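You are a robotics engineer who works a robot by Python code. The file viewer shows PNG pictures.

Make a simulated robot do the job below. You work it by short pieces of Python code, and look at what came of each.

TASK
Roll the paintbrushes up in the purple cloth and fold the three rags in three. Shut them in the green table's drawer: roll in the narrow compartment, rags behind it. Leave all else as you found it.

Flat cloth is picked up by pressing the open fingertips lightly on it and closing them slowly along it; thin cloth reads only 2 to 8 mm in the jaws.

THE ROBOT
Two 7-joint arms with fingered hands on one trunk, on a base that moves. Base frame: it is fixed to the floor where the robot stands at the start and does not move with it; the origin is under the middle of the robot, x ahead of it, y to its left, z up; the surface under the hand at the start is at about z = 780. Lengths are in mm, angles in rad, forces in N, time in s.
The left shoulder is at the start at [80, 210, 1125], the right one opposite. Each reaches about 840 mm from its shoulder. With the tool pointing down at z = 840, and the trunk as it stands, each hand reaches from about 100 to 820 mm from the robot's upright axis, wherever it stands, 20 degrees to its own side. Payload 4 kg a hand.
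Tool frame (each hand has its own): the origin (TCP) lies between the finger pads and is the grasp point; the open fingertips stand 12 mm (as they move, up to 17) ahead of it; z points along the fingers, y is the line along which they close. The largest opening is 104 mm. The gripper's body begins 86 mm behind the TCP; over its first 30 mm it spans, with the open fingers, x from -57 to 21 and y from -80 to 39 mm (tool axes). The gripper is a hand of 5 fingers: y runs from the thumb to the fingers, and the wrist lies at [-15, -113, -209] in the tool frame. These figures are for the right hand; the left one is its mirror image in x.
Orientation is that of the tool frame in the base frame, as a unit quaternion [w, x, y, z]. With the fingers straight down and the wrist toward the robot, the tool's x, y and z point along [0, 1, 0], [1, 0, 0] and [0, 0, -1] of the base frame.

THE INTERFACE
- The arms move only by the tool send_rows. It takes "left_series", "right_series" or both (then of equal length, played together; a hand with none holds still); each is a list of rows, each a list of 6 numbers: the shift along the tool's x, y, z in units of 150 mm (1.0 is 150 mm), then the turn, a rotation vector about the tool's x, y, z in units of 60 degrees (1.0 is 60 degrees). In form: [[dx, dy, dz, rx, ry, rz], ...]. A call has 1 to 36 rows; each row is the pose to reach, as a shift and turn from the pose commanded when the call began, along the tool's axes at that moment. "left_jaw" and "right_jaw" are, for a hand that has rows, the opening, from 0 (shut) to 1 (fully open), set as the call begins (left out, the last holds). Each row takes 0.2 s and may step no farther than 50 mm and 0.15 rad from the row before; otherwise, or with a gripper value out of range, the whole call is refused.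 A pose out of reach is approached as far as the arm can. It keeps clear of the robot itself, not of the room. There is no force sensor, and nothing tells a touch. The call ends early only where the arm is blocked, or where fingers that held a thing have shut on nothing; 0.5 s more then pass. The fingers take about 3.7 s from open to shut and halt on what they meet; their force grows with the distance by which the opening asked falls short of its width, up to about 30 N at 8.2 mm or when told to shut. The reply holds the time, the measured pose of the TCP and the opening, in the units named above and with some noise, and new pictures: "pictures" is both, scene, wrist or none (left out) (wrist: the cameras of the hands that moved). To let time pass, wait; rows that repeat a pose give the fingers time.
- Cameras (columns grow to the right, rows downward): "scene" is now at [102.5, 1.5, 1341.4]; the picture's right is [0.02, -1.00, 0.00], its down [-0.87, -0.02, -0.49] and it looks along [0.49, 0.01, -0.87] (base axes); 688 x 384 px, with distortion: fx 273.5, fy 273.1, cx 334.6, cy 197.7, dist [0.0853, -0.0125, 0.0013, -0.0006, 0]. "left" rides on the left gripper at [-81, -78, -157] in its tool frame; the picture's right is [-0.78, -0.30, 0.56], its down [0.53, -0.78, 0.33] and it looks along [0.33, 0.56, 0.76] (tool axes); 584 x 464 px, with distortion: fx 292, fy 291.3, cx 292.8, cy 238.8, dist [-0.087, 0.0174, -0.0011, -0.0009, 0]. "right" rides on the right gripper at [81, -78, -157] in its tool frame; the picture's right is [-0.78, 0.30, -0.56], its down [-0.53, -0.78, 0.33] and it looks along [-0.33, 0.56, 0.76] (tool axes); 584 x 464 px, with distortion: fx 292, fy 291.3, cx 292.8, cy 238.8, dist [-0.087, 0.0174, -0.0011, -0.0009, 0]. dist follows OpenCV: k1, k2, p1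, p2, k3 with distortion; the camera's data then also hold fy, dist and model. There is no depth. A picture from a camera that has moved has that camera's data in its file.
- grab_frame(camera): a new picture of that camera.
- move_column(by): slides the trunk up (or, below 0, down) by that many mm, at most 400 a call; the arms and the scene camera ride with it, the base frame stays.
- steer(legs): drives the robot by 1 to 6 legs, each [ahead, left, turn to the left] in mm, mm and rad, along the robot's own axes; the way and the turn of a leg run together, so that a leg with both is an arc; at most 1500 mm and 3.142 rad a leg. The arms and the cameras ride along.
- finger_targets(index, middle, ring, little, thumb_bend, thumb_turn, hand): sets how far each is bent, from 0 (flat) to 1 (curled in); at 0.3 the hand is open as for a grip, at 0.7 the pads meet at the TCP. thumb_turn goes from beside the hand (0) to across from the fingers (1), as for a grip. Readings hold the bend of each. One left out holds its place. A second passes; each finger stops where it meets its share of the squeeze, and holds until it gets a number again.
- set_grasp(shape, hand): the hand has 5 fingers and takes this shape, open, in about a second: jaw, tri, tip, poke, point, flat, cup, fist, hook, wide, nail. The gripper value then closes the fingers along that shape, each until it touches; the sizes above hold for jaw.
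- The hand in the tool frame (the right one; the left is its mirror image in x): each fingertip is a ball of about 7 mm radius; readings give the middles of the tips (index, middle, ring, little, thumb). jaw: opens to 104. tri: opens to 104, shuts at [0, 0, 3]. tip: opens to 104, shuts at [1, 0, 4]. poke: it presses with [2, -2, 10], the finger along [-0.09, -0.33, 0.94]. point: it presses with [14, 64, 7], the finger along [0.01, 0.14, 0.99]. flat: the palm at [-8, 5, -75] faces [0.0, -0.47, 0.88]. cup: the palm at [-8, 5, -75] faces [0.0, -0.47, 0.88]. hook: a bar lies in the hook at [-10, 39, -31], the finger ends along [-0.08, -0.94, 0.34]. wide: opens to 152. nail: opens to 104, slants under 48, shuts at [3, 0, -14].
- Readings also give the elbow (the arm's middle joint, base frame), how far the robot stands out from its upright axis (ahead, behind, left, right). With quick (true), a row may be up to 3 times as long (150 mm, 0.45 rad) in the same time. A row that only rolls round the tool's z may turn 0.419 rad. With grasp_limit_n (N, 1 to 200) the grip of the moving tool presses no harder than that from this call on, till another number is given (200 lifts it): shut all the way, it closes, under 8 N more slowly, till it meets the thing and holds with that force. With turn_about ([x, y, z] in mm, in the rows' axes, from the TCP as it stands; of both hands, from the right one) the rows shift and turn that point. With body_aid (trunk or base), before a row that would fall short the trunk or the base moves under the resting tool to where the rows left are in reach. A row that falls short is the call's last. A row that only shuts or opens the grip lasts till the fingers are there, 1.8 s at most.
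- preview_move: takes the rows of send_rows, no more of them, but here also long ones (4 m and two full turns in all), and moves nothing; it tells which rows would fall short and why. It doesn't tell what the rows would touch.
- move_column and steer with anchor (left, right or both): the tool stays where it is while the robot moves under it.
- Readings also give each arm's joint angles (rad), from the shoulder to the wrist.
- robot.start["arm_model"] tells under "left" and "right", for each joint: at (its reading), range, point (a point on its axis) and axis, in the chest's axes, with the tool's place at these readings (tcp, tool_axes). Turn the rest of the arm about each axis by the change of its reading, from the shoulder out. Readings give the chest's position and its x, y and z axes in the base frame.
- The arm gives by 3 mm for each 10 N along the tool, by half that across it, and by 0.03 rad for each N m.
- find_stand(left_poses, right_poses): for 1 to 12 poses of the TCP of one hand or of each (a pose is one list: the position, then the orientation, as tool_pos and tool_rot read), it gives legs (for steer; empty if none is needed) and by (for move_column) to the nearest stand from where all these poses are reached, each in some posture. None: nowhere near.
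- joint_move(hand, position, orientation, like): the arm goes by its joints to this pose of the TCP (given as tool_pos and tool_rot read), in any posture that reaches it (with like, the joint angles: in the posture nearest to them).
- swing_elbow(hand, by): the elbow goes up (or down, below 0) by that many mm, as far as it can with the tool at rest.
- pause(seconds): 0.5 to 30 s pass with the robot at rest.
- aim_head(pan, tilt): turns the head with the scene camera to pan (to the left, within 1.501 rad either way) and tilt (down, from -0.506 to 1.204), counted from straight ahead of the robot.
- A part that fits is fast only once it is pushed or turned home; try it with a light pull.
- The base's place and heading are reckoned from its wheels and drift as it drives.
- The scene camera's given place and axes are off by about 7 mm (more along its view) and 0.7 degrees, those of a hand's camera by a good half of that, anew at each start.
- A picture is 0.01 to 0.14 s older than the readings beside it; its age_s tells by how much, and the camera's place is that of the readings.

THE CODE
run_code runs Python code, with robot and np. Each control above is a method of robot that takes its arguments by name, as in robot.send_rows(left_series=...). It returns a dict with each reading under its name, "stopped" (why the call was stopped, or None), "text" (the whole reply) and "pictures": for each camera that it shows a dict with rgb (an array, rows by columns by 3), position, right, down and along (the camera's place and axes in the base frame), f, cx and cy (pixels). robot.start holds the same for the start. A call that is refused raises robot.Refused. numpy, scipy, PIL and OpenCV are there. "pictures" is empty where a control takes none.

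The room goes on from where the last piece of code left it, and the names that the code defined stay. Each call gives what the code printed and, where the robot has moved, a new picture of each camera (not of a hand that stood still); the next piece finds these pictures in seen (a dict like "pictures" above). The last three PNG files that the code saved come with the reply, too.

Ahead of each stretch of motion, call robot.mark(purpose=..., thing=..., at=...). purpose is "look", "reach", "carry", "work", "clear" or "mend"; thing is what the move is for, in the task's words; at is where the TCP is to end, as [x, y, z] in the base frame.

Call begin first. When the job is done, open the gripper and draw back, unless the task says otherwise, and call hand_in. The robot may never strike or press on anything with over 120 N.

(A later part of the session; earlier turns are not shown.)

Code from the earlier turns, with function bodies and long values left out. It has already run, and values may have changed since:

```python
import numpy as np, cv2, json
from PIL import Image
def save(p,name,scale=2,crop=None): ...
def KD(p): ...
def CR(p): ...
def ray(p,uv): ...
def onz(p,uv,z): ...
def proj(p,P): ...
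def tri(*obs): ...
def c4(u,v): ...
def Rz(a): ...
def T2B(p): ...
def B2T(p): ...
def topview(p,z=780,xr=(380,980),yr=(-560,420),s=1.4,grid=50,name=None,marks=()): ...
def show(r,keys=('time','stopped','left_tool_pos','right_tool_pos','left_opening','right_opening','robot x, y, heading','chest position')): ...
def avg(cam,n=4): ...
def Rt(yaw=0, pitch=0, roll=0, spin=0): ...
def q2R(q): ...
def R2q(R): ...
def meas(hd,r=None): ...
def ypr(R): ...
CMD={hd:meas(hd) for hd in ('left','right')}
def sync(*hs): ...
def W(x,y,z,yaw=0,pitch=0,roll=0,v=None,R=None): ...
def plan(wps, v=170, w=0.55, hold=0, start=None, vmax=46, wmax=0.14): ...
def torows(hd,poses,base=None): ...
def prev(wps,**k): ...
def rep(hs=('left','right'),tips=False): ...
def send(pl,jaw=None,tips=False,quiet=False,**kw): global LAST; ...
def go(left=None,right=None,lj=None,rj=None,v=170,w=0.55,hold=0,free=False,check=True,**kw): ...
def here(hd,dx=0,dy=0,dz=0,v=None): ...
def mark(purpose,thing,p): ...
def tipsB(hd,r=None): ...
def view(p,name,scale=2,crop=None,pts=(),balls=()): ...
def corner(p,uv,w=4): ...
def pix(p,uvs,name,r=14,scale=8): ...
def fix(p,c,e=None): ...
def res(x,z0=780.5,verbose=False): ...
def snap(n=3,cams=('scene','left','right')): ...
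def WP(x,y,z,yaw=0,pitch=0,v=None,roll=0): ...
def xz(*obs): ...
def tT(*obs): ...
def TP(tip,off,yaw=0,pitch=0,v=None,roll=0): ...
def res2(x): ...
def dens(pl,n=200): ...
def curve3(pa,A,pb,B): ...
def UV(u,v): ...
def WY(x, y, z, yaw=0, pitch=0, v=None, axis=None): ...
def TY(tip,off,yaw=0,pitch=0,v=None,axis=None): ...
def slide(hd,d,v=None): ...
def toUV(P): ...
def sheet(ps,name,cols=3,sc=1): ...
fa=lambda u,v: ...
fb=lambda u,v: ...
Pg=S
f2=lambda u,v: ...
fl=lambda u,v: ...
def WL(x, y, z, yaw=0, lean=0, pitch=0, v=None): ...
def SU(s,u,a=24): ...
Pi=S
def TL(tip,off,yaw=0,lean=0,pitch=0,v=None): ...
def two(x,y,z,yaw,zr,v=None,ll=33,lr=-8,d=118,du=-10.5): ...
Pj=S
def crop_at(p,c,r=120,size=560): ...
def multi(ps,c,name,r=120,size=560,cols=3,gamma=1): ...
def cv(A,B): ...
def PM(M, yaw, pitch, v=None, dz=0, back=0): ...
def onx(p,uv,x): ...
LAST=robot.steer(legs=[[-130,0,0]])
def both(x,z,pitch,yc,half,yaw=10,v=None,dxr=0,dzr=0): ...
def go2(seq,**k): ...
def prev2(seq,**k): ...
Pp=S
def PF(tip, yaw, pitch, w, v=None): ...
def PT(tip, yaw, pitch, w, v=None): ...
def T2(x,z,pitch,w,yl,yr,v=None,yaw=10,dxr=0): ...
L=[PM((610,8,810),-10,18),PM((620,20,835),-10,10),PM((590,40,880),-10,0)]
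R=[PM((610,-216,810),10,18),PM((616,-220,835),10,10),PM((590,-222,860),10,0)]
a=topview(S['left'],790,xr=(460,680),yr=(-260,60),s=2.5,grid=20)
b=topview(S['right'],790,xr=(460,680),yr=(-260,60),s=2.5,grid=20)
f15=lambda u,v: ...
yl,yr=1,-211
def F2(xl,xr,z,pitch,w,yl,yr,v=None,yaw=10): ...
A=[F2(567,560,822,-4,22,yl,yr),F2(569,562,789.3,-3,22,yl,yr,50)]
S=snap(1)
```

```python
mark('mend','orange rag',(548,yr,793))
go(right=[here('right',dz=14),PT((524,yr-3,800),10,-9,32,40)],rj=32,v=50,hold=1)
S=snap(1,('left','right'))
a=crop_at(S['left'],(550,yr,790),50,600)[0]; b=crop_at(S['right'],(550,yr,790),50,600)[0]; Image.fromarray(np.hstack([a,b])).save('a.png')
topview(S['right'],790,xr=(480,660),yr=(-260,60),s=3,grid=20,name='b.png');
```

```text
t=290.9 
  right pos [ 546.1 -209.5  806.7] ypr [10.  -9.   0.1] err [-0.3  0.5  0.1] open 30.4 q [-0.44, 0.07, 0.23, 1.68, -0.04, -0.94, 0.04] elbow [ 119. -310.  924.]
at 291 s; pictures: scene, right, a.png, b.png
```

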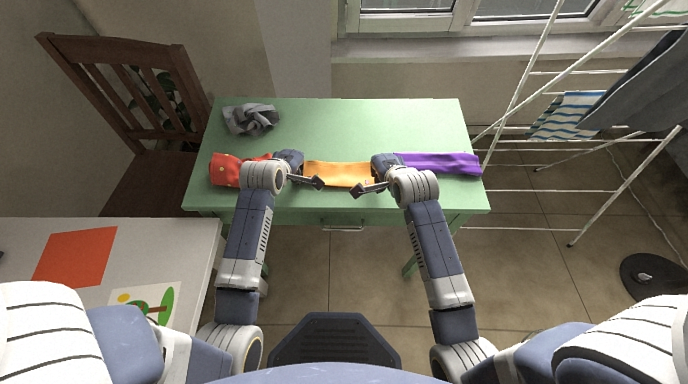

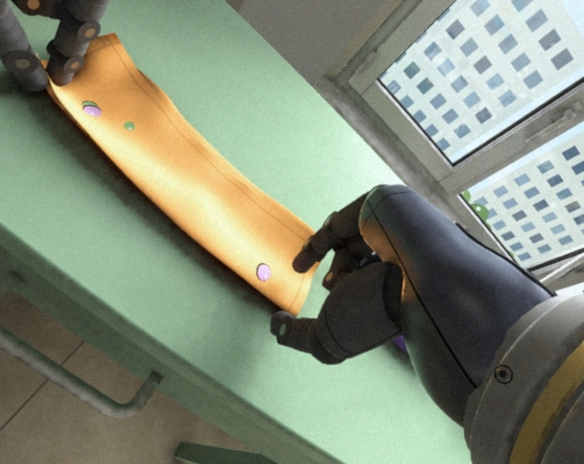

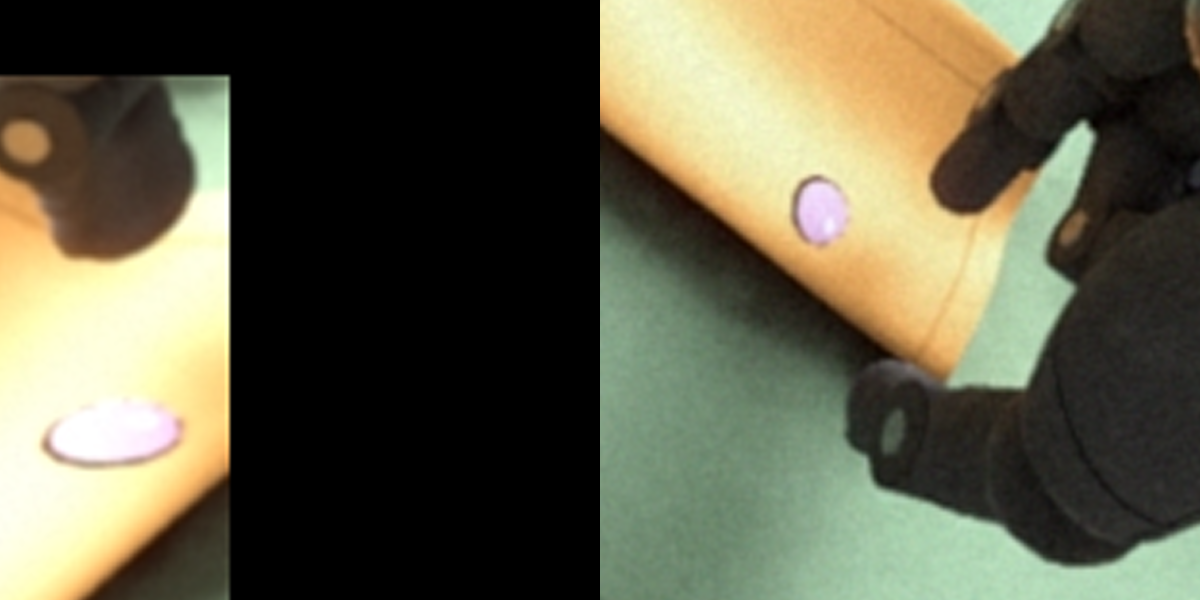

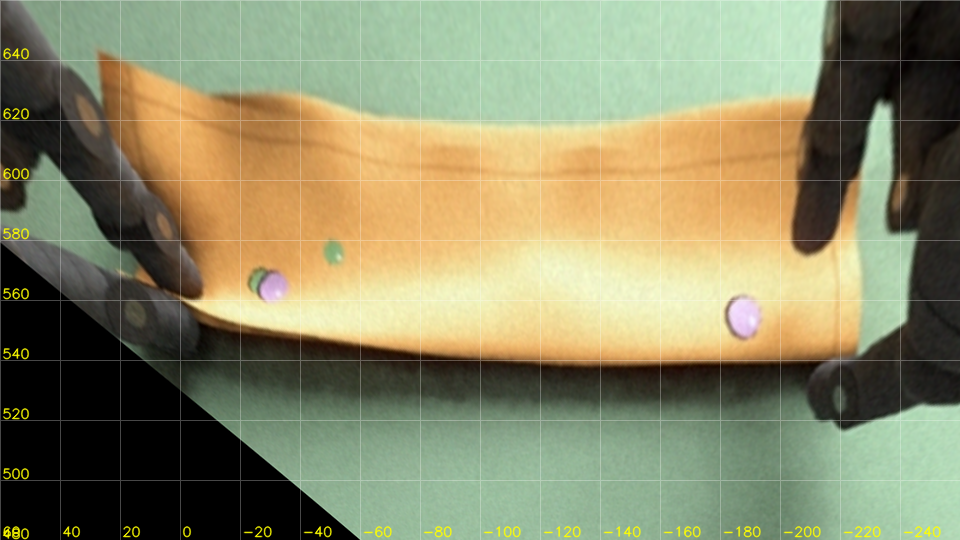

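```python
go(right=[PT((527,yr-4,787.5),10,-6,31,40)],quiet=True)
go(right=[PT((547,yr-1,787.8),10,-12,0,9)],rj=0,hold=2,tips=True)
S=snap(1,('left','right'))
a=crop_at(S['left'],(550,yr,790),50,600)[0]; b=crop_at(S['right'],(550,yr,790),50,600)[0]; Image.fromarray(np.hstack([a,b])).save('a.png')
```

```text
t=293.0 
  right pos [ 552.4 -211.1  795. ] ypr [ 10.1 -12.2   0.1] err [-1.2 -0.3  2.7] open 0.0 q [-0.44, 0.04, 0.23, 1.63, -0.04, -0.82, 0.04] elbow [ 111. -313.  925.]
    tips [[2.8, 2.4, 3.2], [-8.0, -3.6, -47.1], [-24.9, -6.9, -54.3], [-35.9, -8.8, -62.1], [0.7, -9.6, 2.9]] bend [0.71, 0.93, 0.95, 0.96, 0.69, 1.0]
at 293 s; pictures: scene, right, a.png
```

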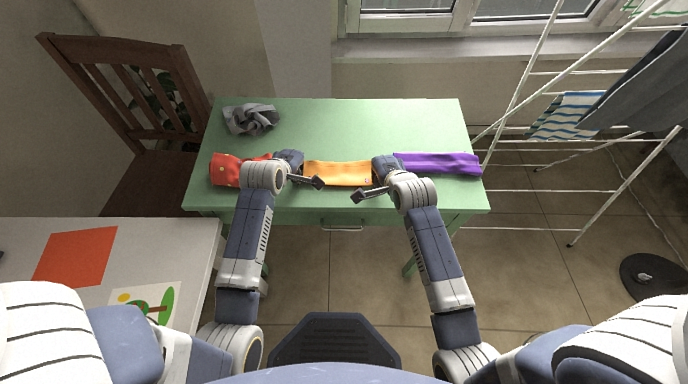

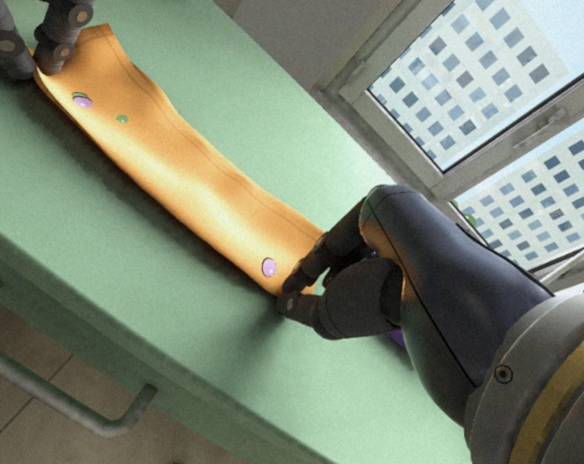

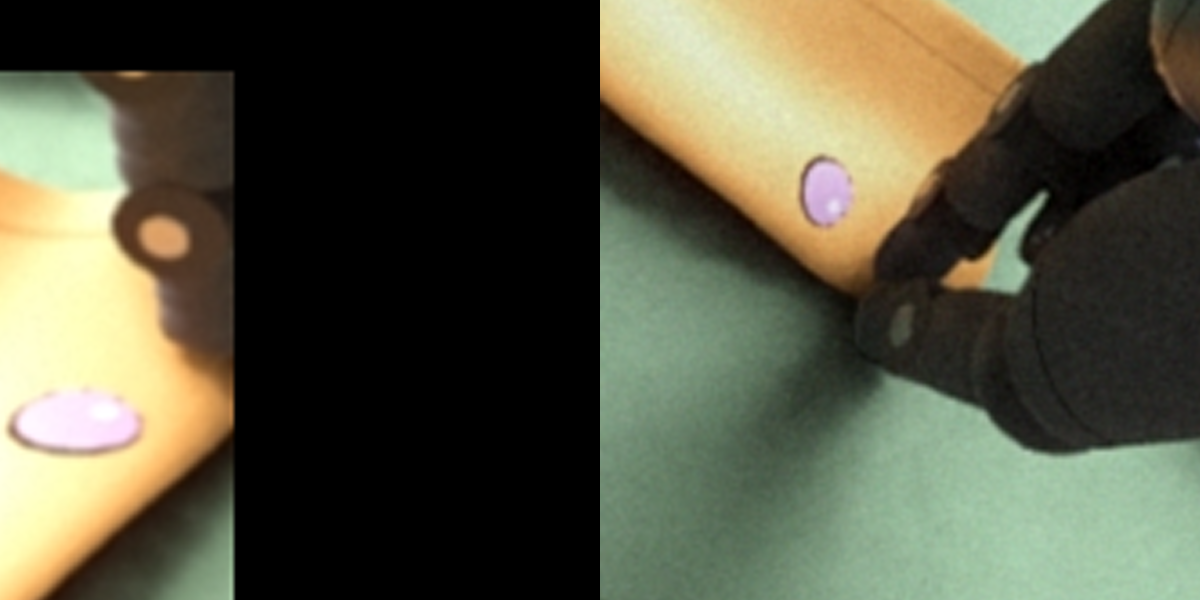

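```python
mark('carry','orange rag',(505,-280,795))
go(left=[here('left',dz=3),here('left',dx=-48,dz=4)],right=[here('right',dz=1.2),here('right',dx=-48,dz=1.2)],v=45,tips=True)
S=snap(1,('left','right'))
view(S['right'],'a.png',2)
a=topview(S['left'],790,xr=(450,650),yr=(-260,60),s=2.5,grid=20);b=topview(S['right'],790,xr=(450,650),yr=(-260,60),s=2.5,grid=20)
Image.fromarray(np.hstack([a,b])).save('c.png')
```

```text
t=295.2 
  left pos [512.1   1.8 796.2] ypr [-9.9 -6.1  0. ] err [-0.2 -0.6 -0.3] open 0.0 q [-0.94, -0.02, 0.69, 1.74, -0.06, -0.98, 0.1] elbow [ 96. 114. 925.]
    tips [[-1.7, 6.2, 4.8], [8.0, -2.1, -58.3], [24.9, -4.3, -65.9], [36.6, -6.2, -70.7], [-0.5, -8.3, 4.2]] bend [0.67, 1.0, 1.0, 1.0, 0.7, 1.0]
  right pos [ 505.5 -211.1  794.6] ypr [ 10.1 -12.2  -0.1] err [-0.1 -0.3  1.1] open 0.0 q [-0.47, -0.12, 0.19, 1.77, -0.09, -0.8, 0.15] elbow [  69. -337.  929.]
    tips [[3.1, 4.8, 3.8], [-8.1, -4.1, -50.9], [-25.5, -6.5, -59.3], [-35.8, -8.1, -64.5], [-2.0, -7.1, 4.2]] bend [0.69, 0.96, 0.98, 0.99, 0.7, 1.0]
at 296 s; pictures: scene, right, left, a.png, c.png
```

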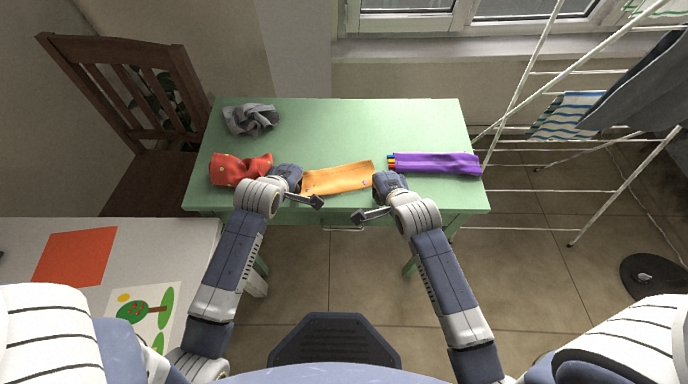

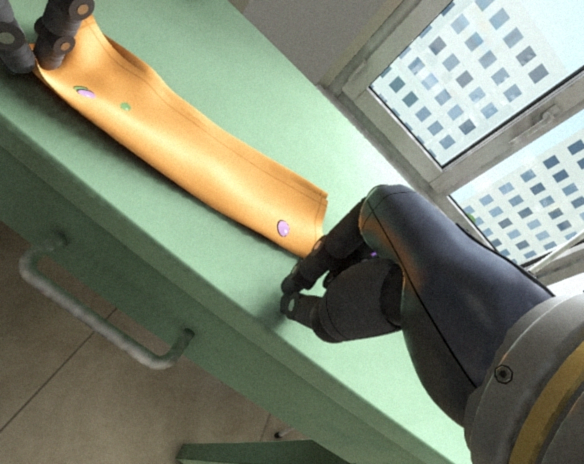

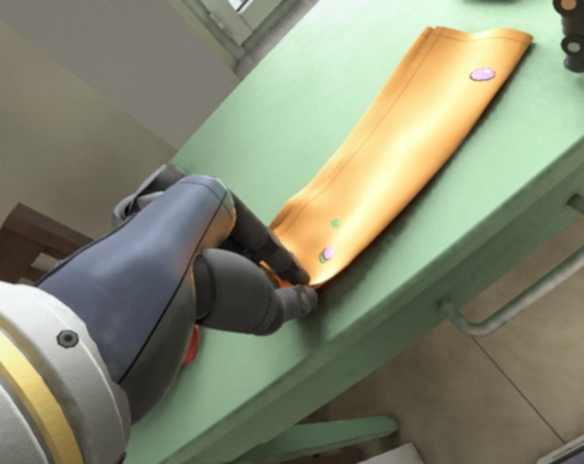

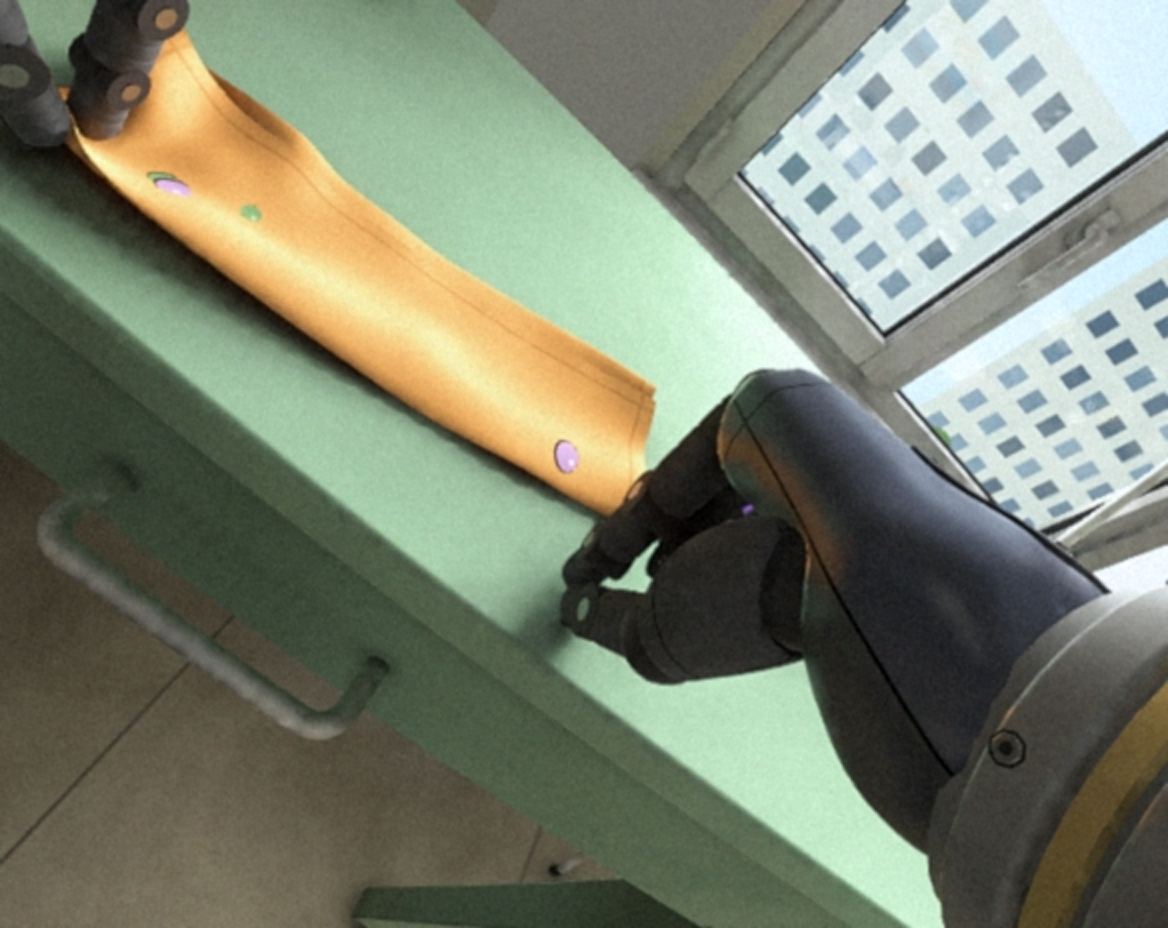

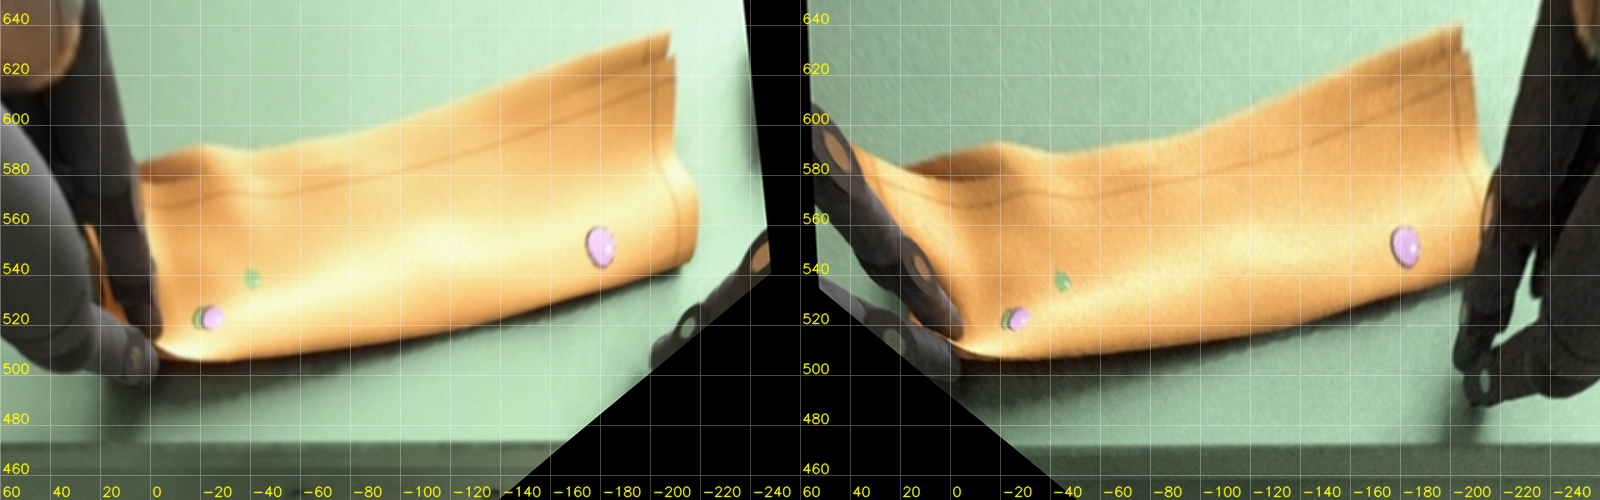

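```python
mark('mend','orange rag',(583,-185,792))
A=[W(520,-211,815,11,-6),W(575,-190,822,12,-2),W(584,-186,812,12,0,v=40),W(584,-186,792.3,12,0,v=40)]
go(right=A[:1],rj=98,v=60,quiet=True)
go(right=A[1:3],v=45,hold=3,quiet=True)
print(LAST['right_opening'])
S=snap(1,('right',)); view(S['right'],'a.png',2,balls=tipsB('right') if False else ())
topview(S['right'],790,xr=(480,680),yr=(-290,60),s=2.5,grid=20,name='b.png'); rep(tips=True)
```

```text
92.0
t=300.7 
  left pos [511.8   1.9 796.7] ypr [-9.9 -6.1  0. ] err [-0.4 -0.4  0.2] open 0.0 q [-0.94, -0.02, 0.69, 1.74, -0.06, -0.98, 0.1] elbow [ 96. 114. 925.]
    tips [[-1.7, 6.2, 4.8], [8.0, -2.1, -58.3], [24.9, -4.3, -65.9], [36.6, -6.2, -70.7], [-0.5, -8.3, 4.2]] bend [0.67, 1.0, 1.0, 1.0, 0.7, 1.0]
  right pos [ 583.3 -186.4  811.8] ypr [12.  -0.2  0.1] err [-0.7 -0.4 -0.2] open 92.0 q [-0.41, 0.33, 0.21, 1.47, -0.06, -1.14, -0.02] elbow [ 190. -280.  935.]
    tips [[-0.9, 55.2, 3.1], [-8.0, -4.4, -47.3], [-24.7, -6.9, -54.7], [-36.9, -8.3, -61.9], [-1.0, -56.6, 2.2]] bend [0.33, 0.93, 0.95, 0.96, 0.33, 0.98]
at 301 s; pictures: scene, right, a.png, b.png
```

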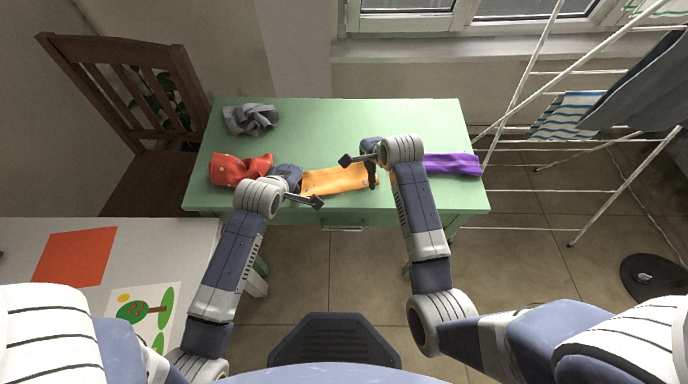

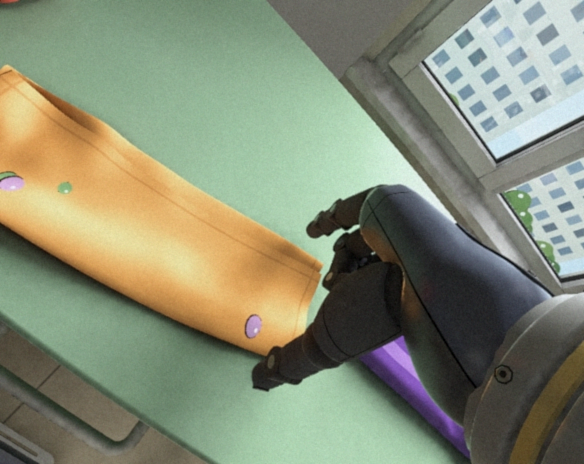

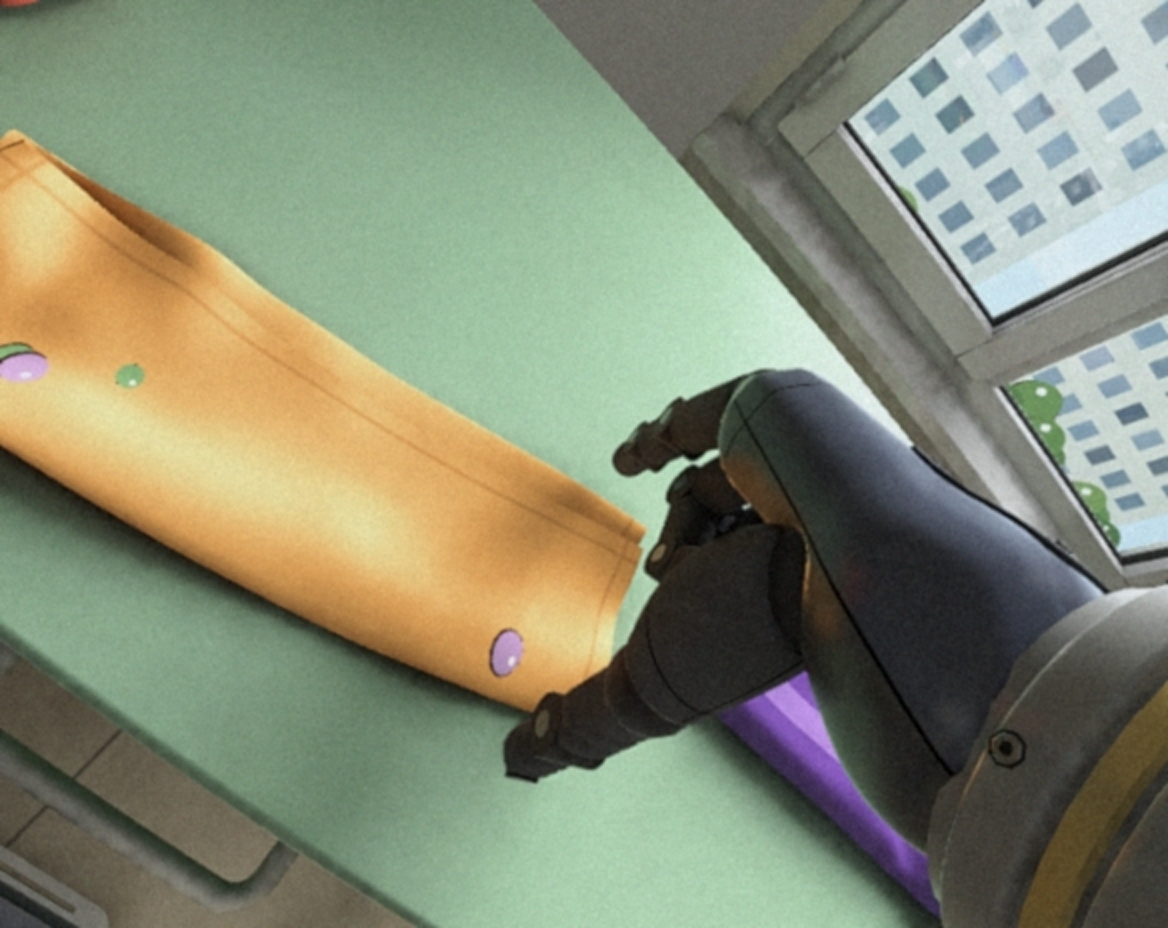

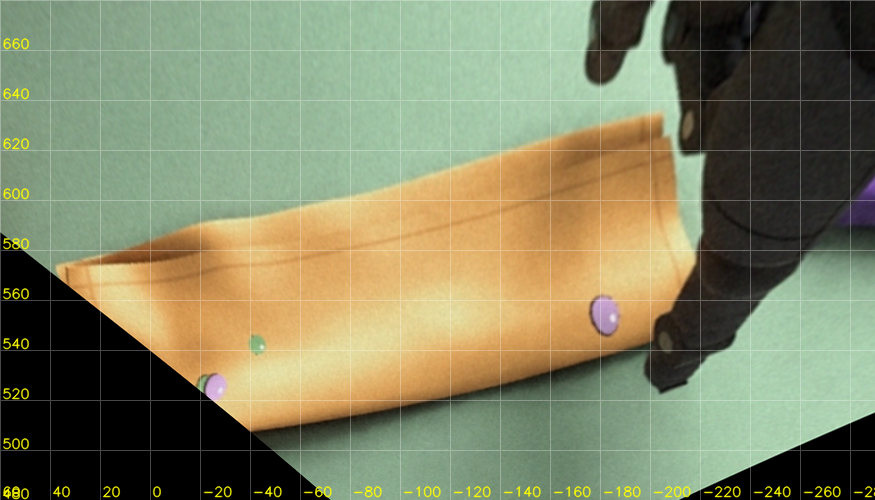

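```python
go(right=[W(584,-186,791.0,12,0,v=40)],rj=92,quiet=True)
pl,Rl=CMD['left']
L=[dict(p=pl+[-16,0,0],R=Rl,v=None),dict(p=pl+[-42,0,0],R=Rl,v=None)]
R=[W(542,-195,791,10),W(501,-200,791,8)]
go(left=L,right=R,rj=86,v=50,tips=True)
S=snap(1,('left','right'))
view(S['right'],'a.png',2)
a=topview(S['left'],790,xr=(420,620),yr=(-260,60),s=2.5,grid=20);b=topview(S['right'],790,xr=(420,620),yr=(-260,60),s=2.5,grid=20)
Image.fromarray(np.hstack([a,b])).save('c.png')
```

```text
t=304.1 
  left pos [469.9   1.5 796.4] ypr [-9.9 -6.1 -0.1] err [-0.4 -0.9 -0.1] open 0.0 q [-1.03, -0.2, 0.63, 1.87, -0.09, -0.98, 0.3] elbow [ 70. 163. 933.]
    tips [[-1.7, 6.2, 4.8], [8.0, -2.1, -58.3], [24.9, -4.3, -65.9], [36.6, -6.2, -70.7], [-0.5, -8.3, 4.2]] bend [0.67, 1.0, 1.0, 1.0, 0.7, 1.0]
  right pos [ 500.4 -199.9  791.4] ypr [ 8.2 -0.1  0.2] err [-0.6  0.1  0.4] open 85.1 q [-0.47, 0.04, 0.18, 1.73, -0.11, -1.12, 0.17] elbow [ 110. -316.  923.]
    tips [[-0.2, 49.7, 4.0], [-8.7, -4.8, -46.0], [-24.7, -6.9, -54.7], [-36.3, -7.0, -62.3], [-0.2, -50.8, 3.3]] bend [0.36, 0.93, 0.95, 0.96, 0.38, 0.98]
at 304 s; pictures: scene, right, left, a.png, c.png
```

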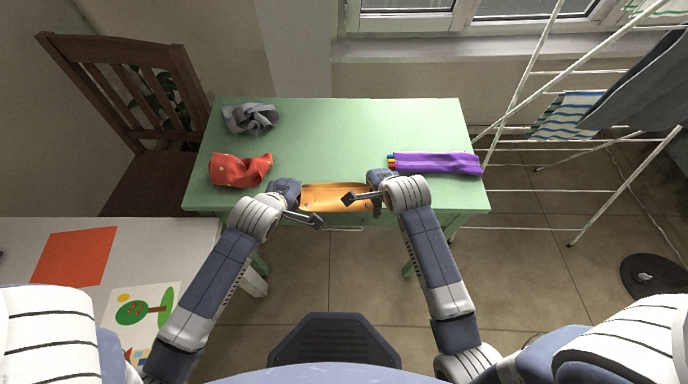

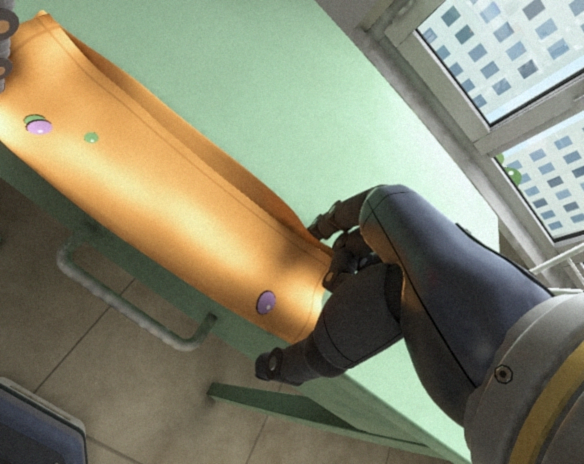

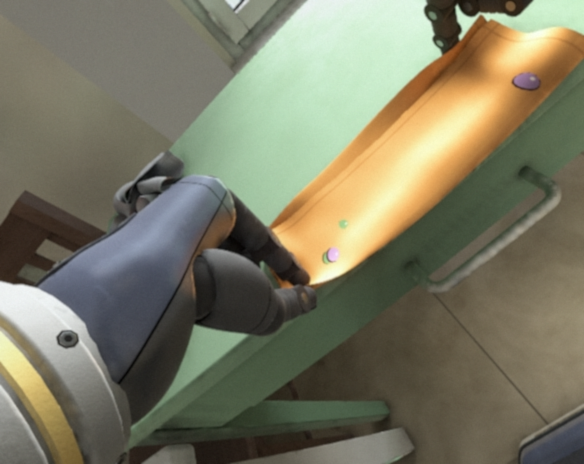

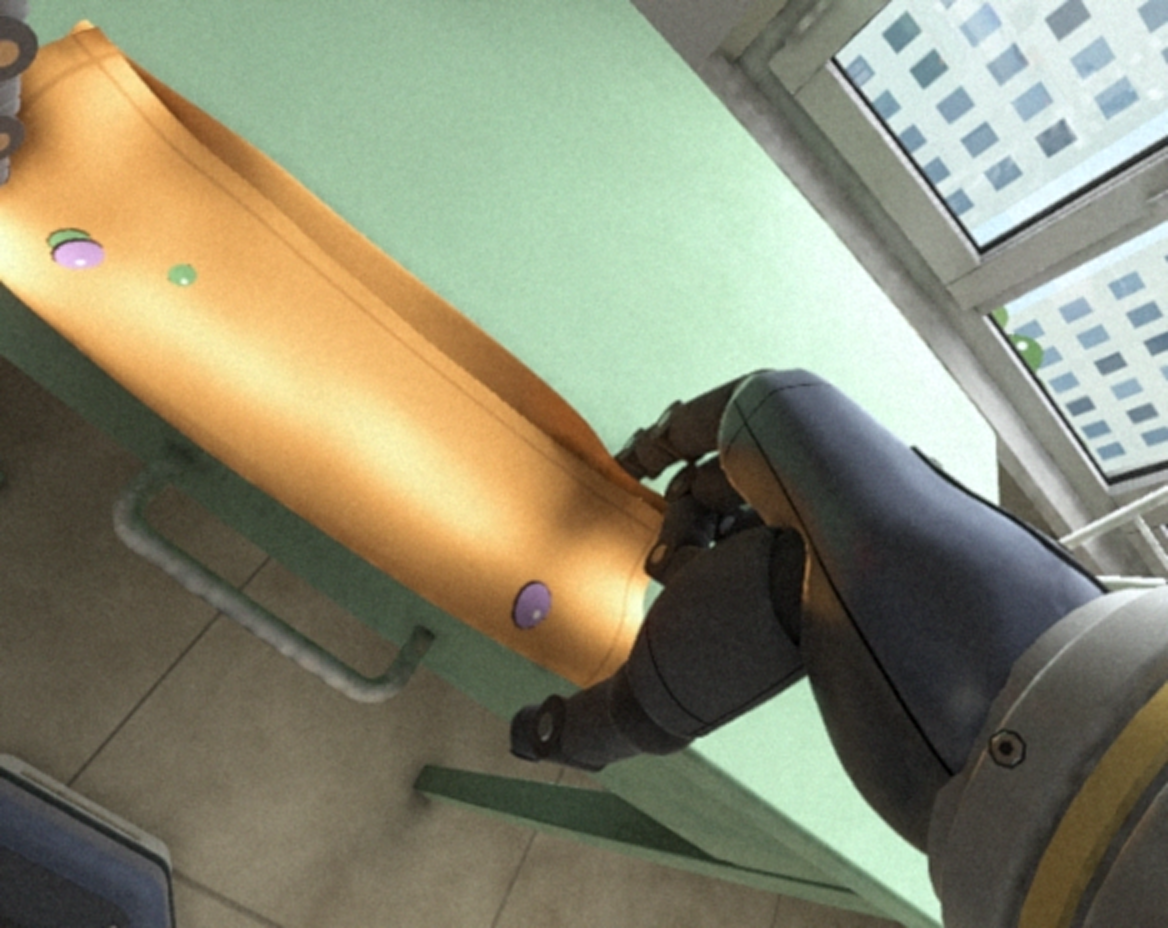

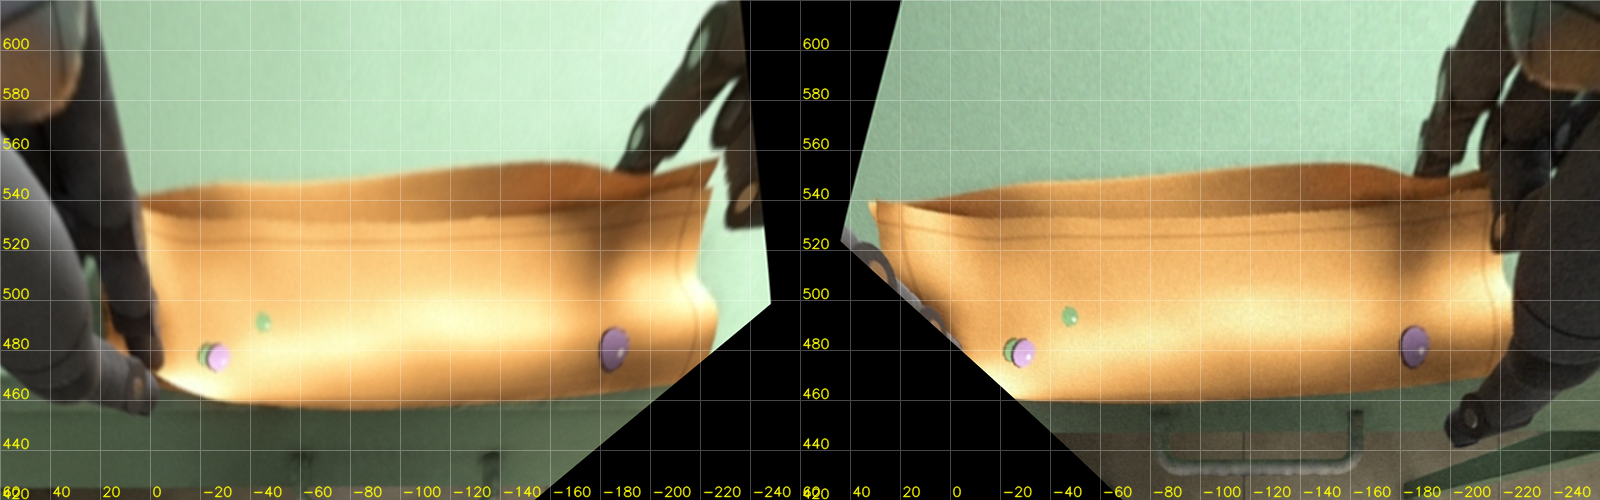

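```python
mark('carry','orange rag',(470,-277,796))
L=[here('left',dy=-140),here('left',dy=-280)]
R=[here('right',dy=-140,dx=-3),here('right',dy=-280,dx=-4)]
print(prev({'left':L,'right':R},v=80)['text'].split('\n')[0])
go(left=L,right=R,v=80,tips=False)
S=snap(1,('left','right'))
view(S['right'],'a.png',2)
a=topview(S['left'],790,xr=(420,680),yr=(-540,-220),s=2.5,grid=20);b=topview(S['right'],790,xr=(420,680),yr=(-540,-220),s=2.5,grid=20)
Image.fromarray(np.hstack([a,b])).save('c.png')
```

```text
every row is in reach
t=308.3 
  left pos [ 470.1 -278.6  796.8] ypr [-10.   -6.2   0.1] err [-0.2 -1.   0.3] open 0.0 q [-1.24, 0.46, 0.36, 1.22, -0.7, -1.1, 0.83] elbow [150.  -8. 948.]
  right pos [ 496.5 -481.   790.9] ypr [ 8.2 -0.2  0.3] err [-0.5 -1.  -0.1] open 85.1 q [0.07, 0.24, 0.69, 1.56, 0.36, -1.34, -0.93] elbow [ 176. -307.  930.]
at 308 s; pictures: scene, right, left, a.png, c.png
```

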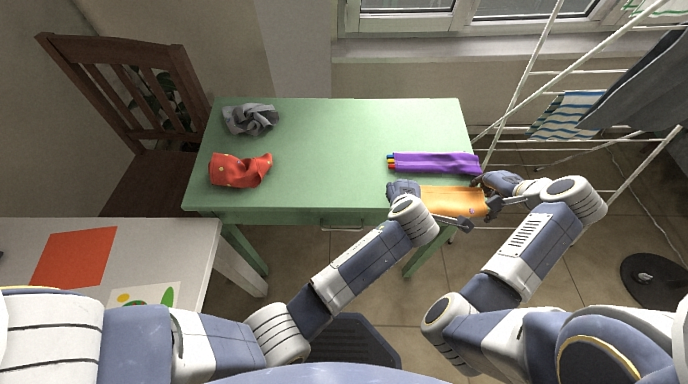

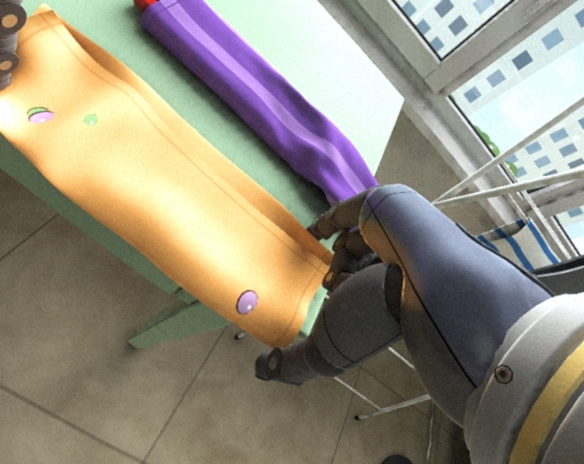

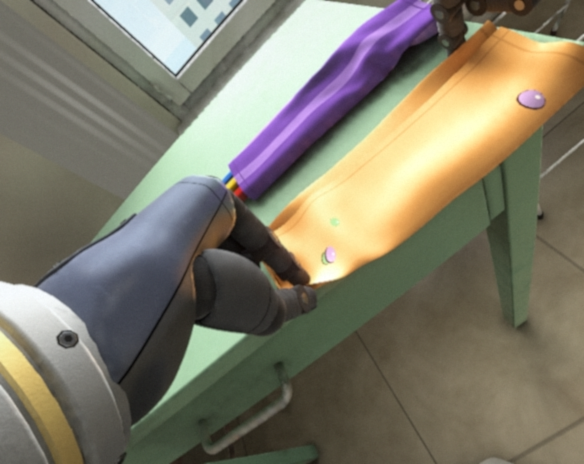

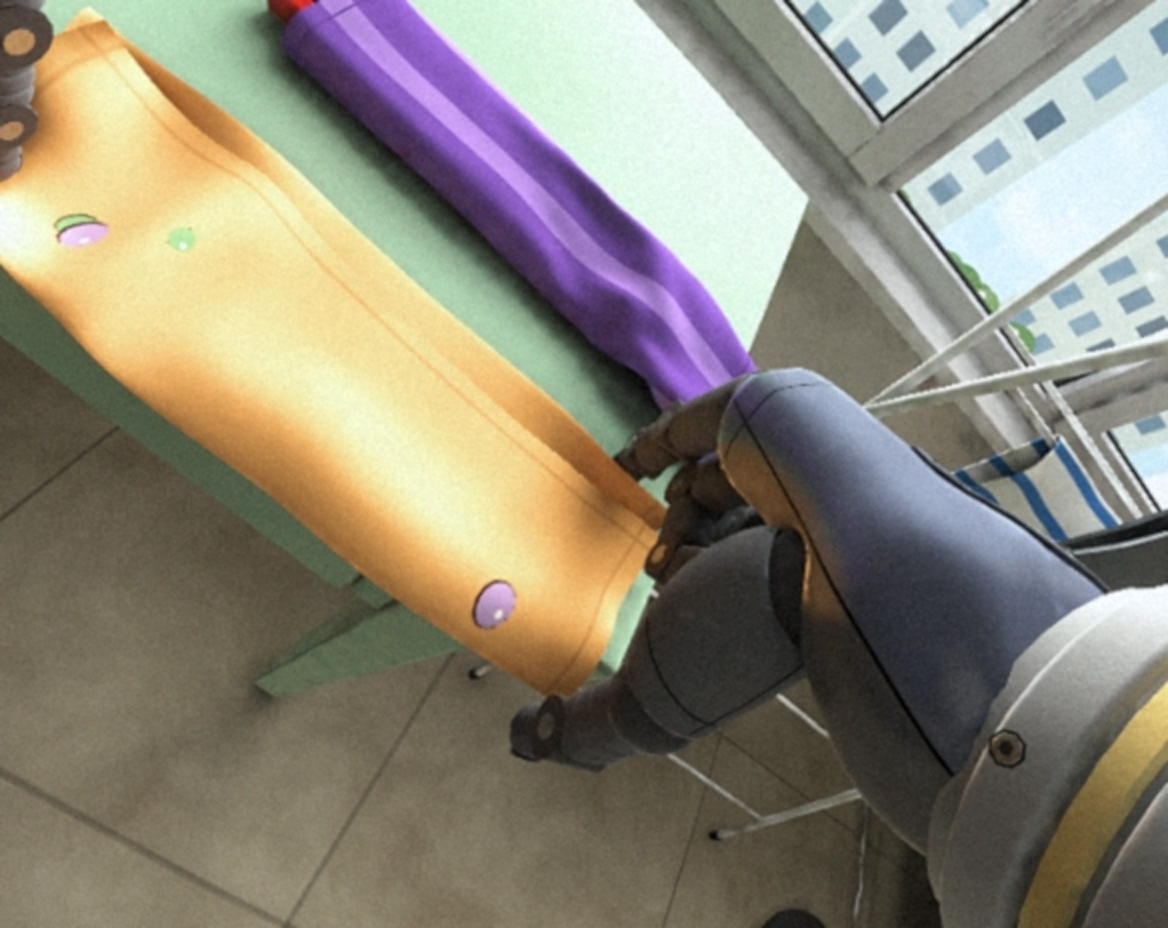

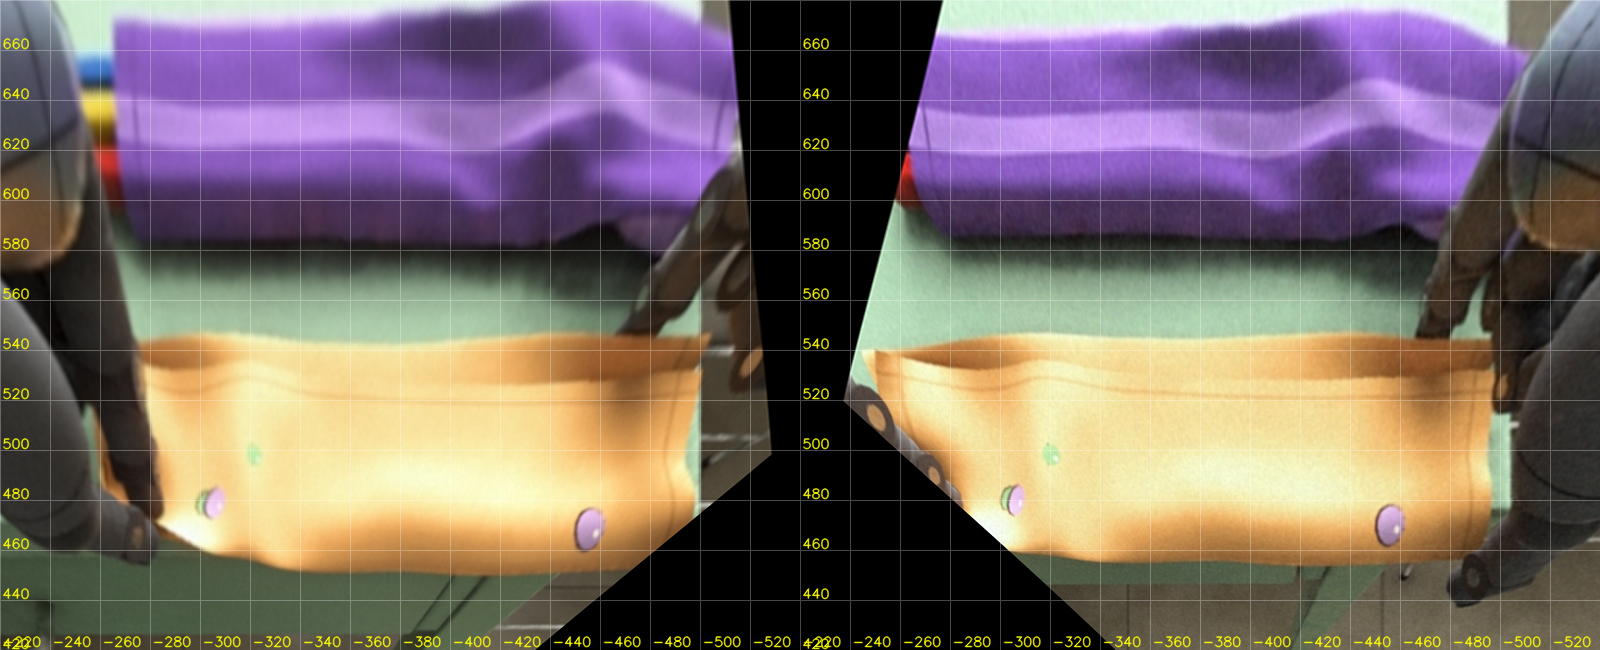

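```python
go(left=[here('left',dx=9,dy=5)],right=[W(507,-480,787,8,-5)],v=25,quiet=True)
mark('clear','orange rag',(490,-260,850))
go(left=[here('left',dz=2)],right=[W(509,-480,789,8,-4)],lj=20,rj=96,hold=1,quiet=True)
L=[here('left',dz=22,dx=-6),W(490,-220,860,-10,-8)]
R=[W(509,-480,820,8,-4),W(520,-440,880,10,-8)]
go(left=L,right=R,v=90)
S=snap(1); Pr=S
view(S['left'],'a.png',2)
a=topview(S['left'],790,xr=(420,680),yr=(-540,-220),s=2.5,grid=20);b=topview(S['right'],790,xr=(420,680),yr=(-540,-220),s=2.5,grid=20)
Image.fromarray(np.hstack([a,b])).save('c.png')
```

```text
t=312.7 
  left pos [ 489.4 -220.7  859.7] ypr [-10.   -7.9   0.1] err [-0.6 -0.7 -0.3] open 22.8 q [-1.17, 0.39, 0.38, 1.52, -0.59, -1.23, 0.61] elbow [149.  12. 940.]
  right pos [ 519.6 -440.6  880.2] ypr [10.1 -8.  -0.1] err [-0.4 -0.6  0.2] open 90.8 q [0.01, 0.26, 0.64, 1.79, 0.41, -1.45, -0.79] elbow [ 181. -304.  931.]
at 313 s; pictures: scene, right, left, a.png, c.png
```

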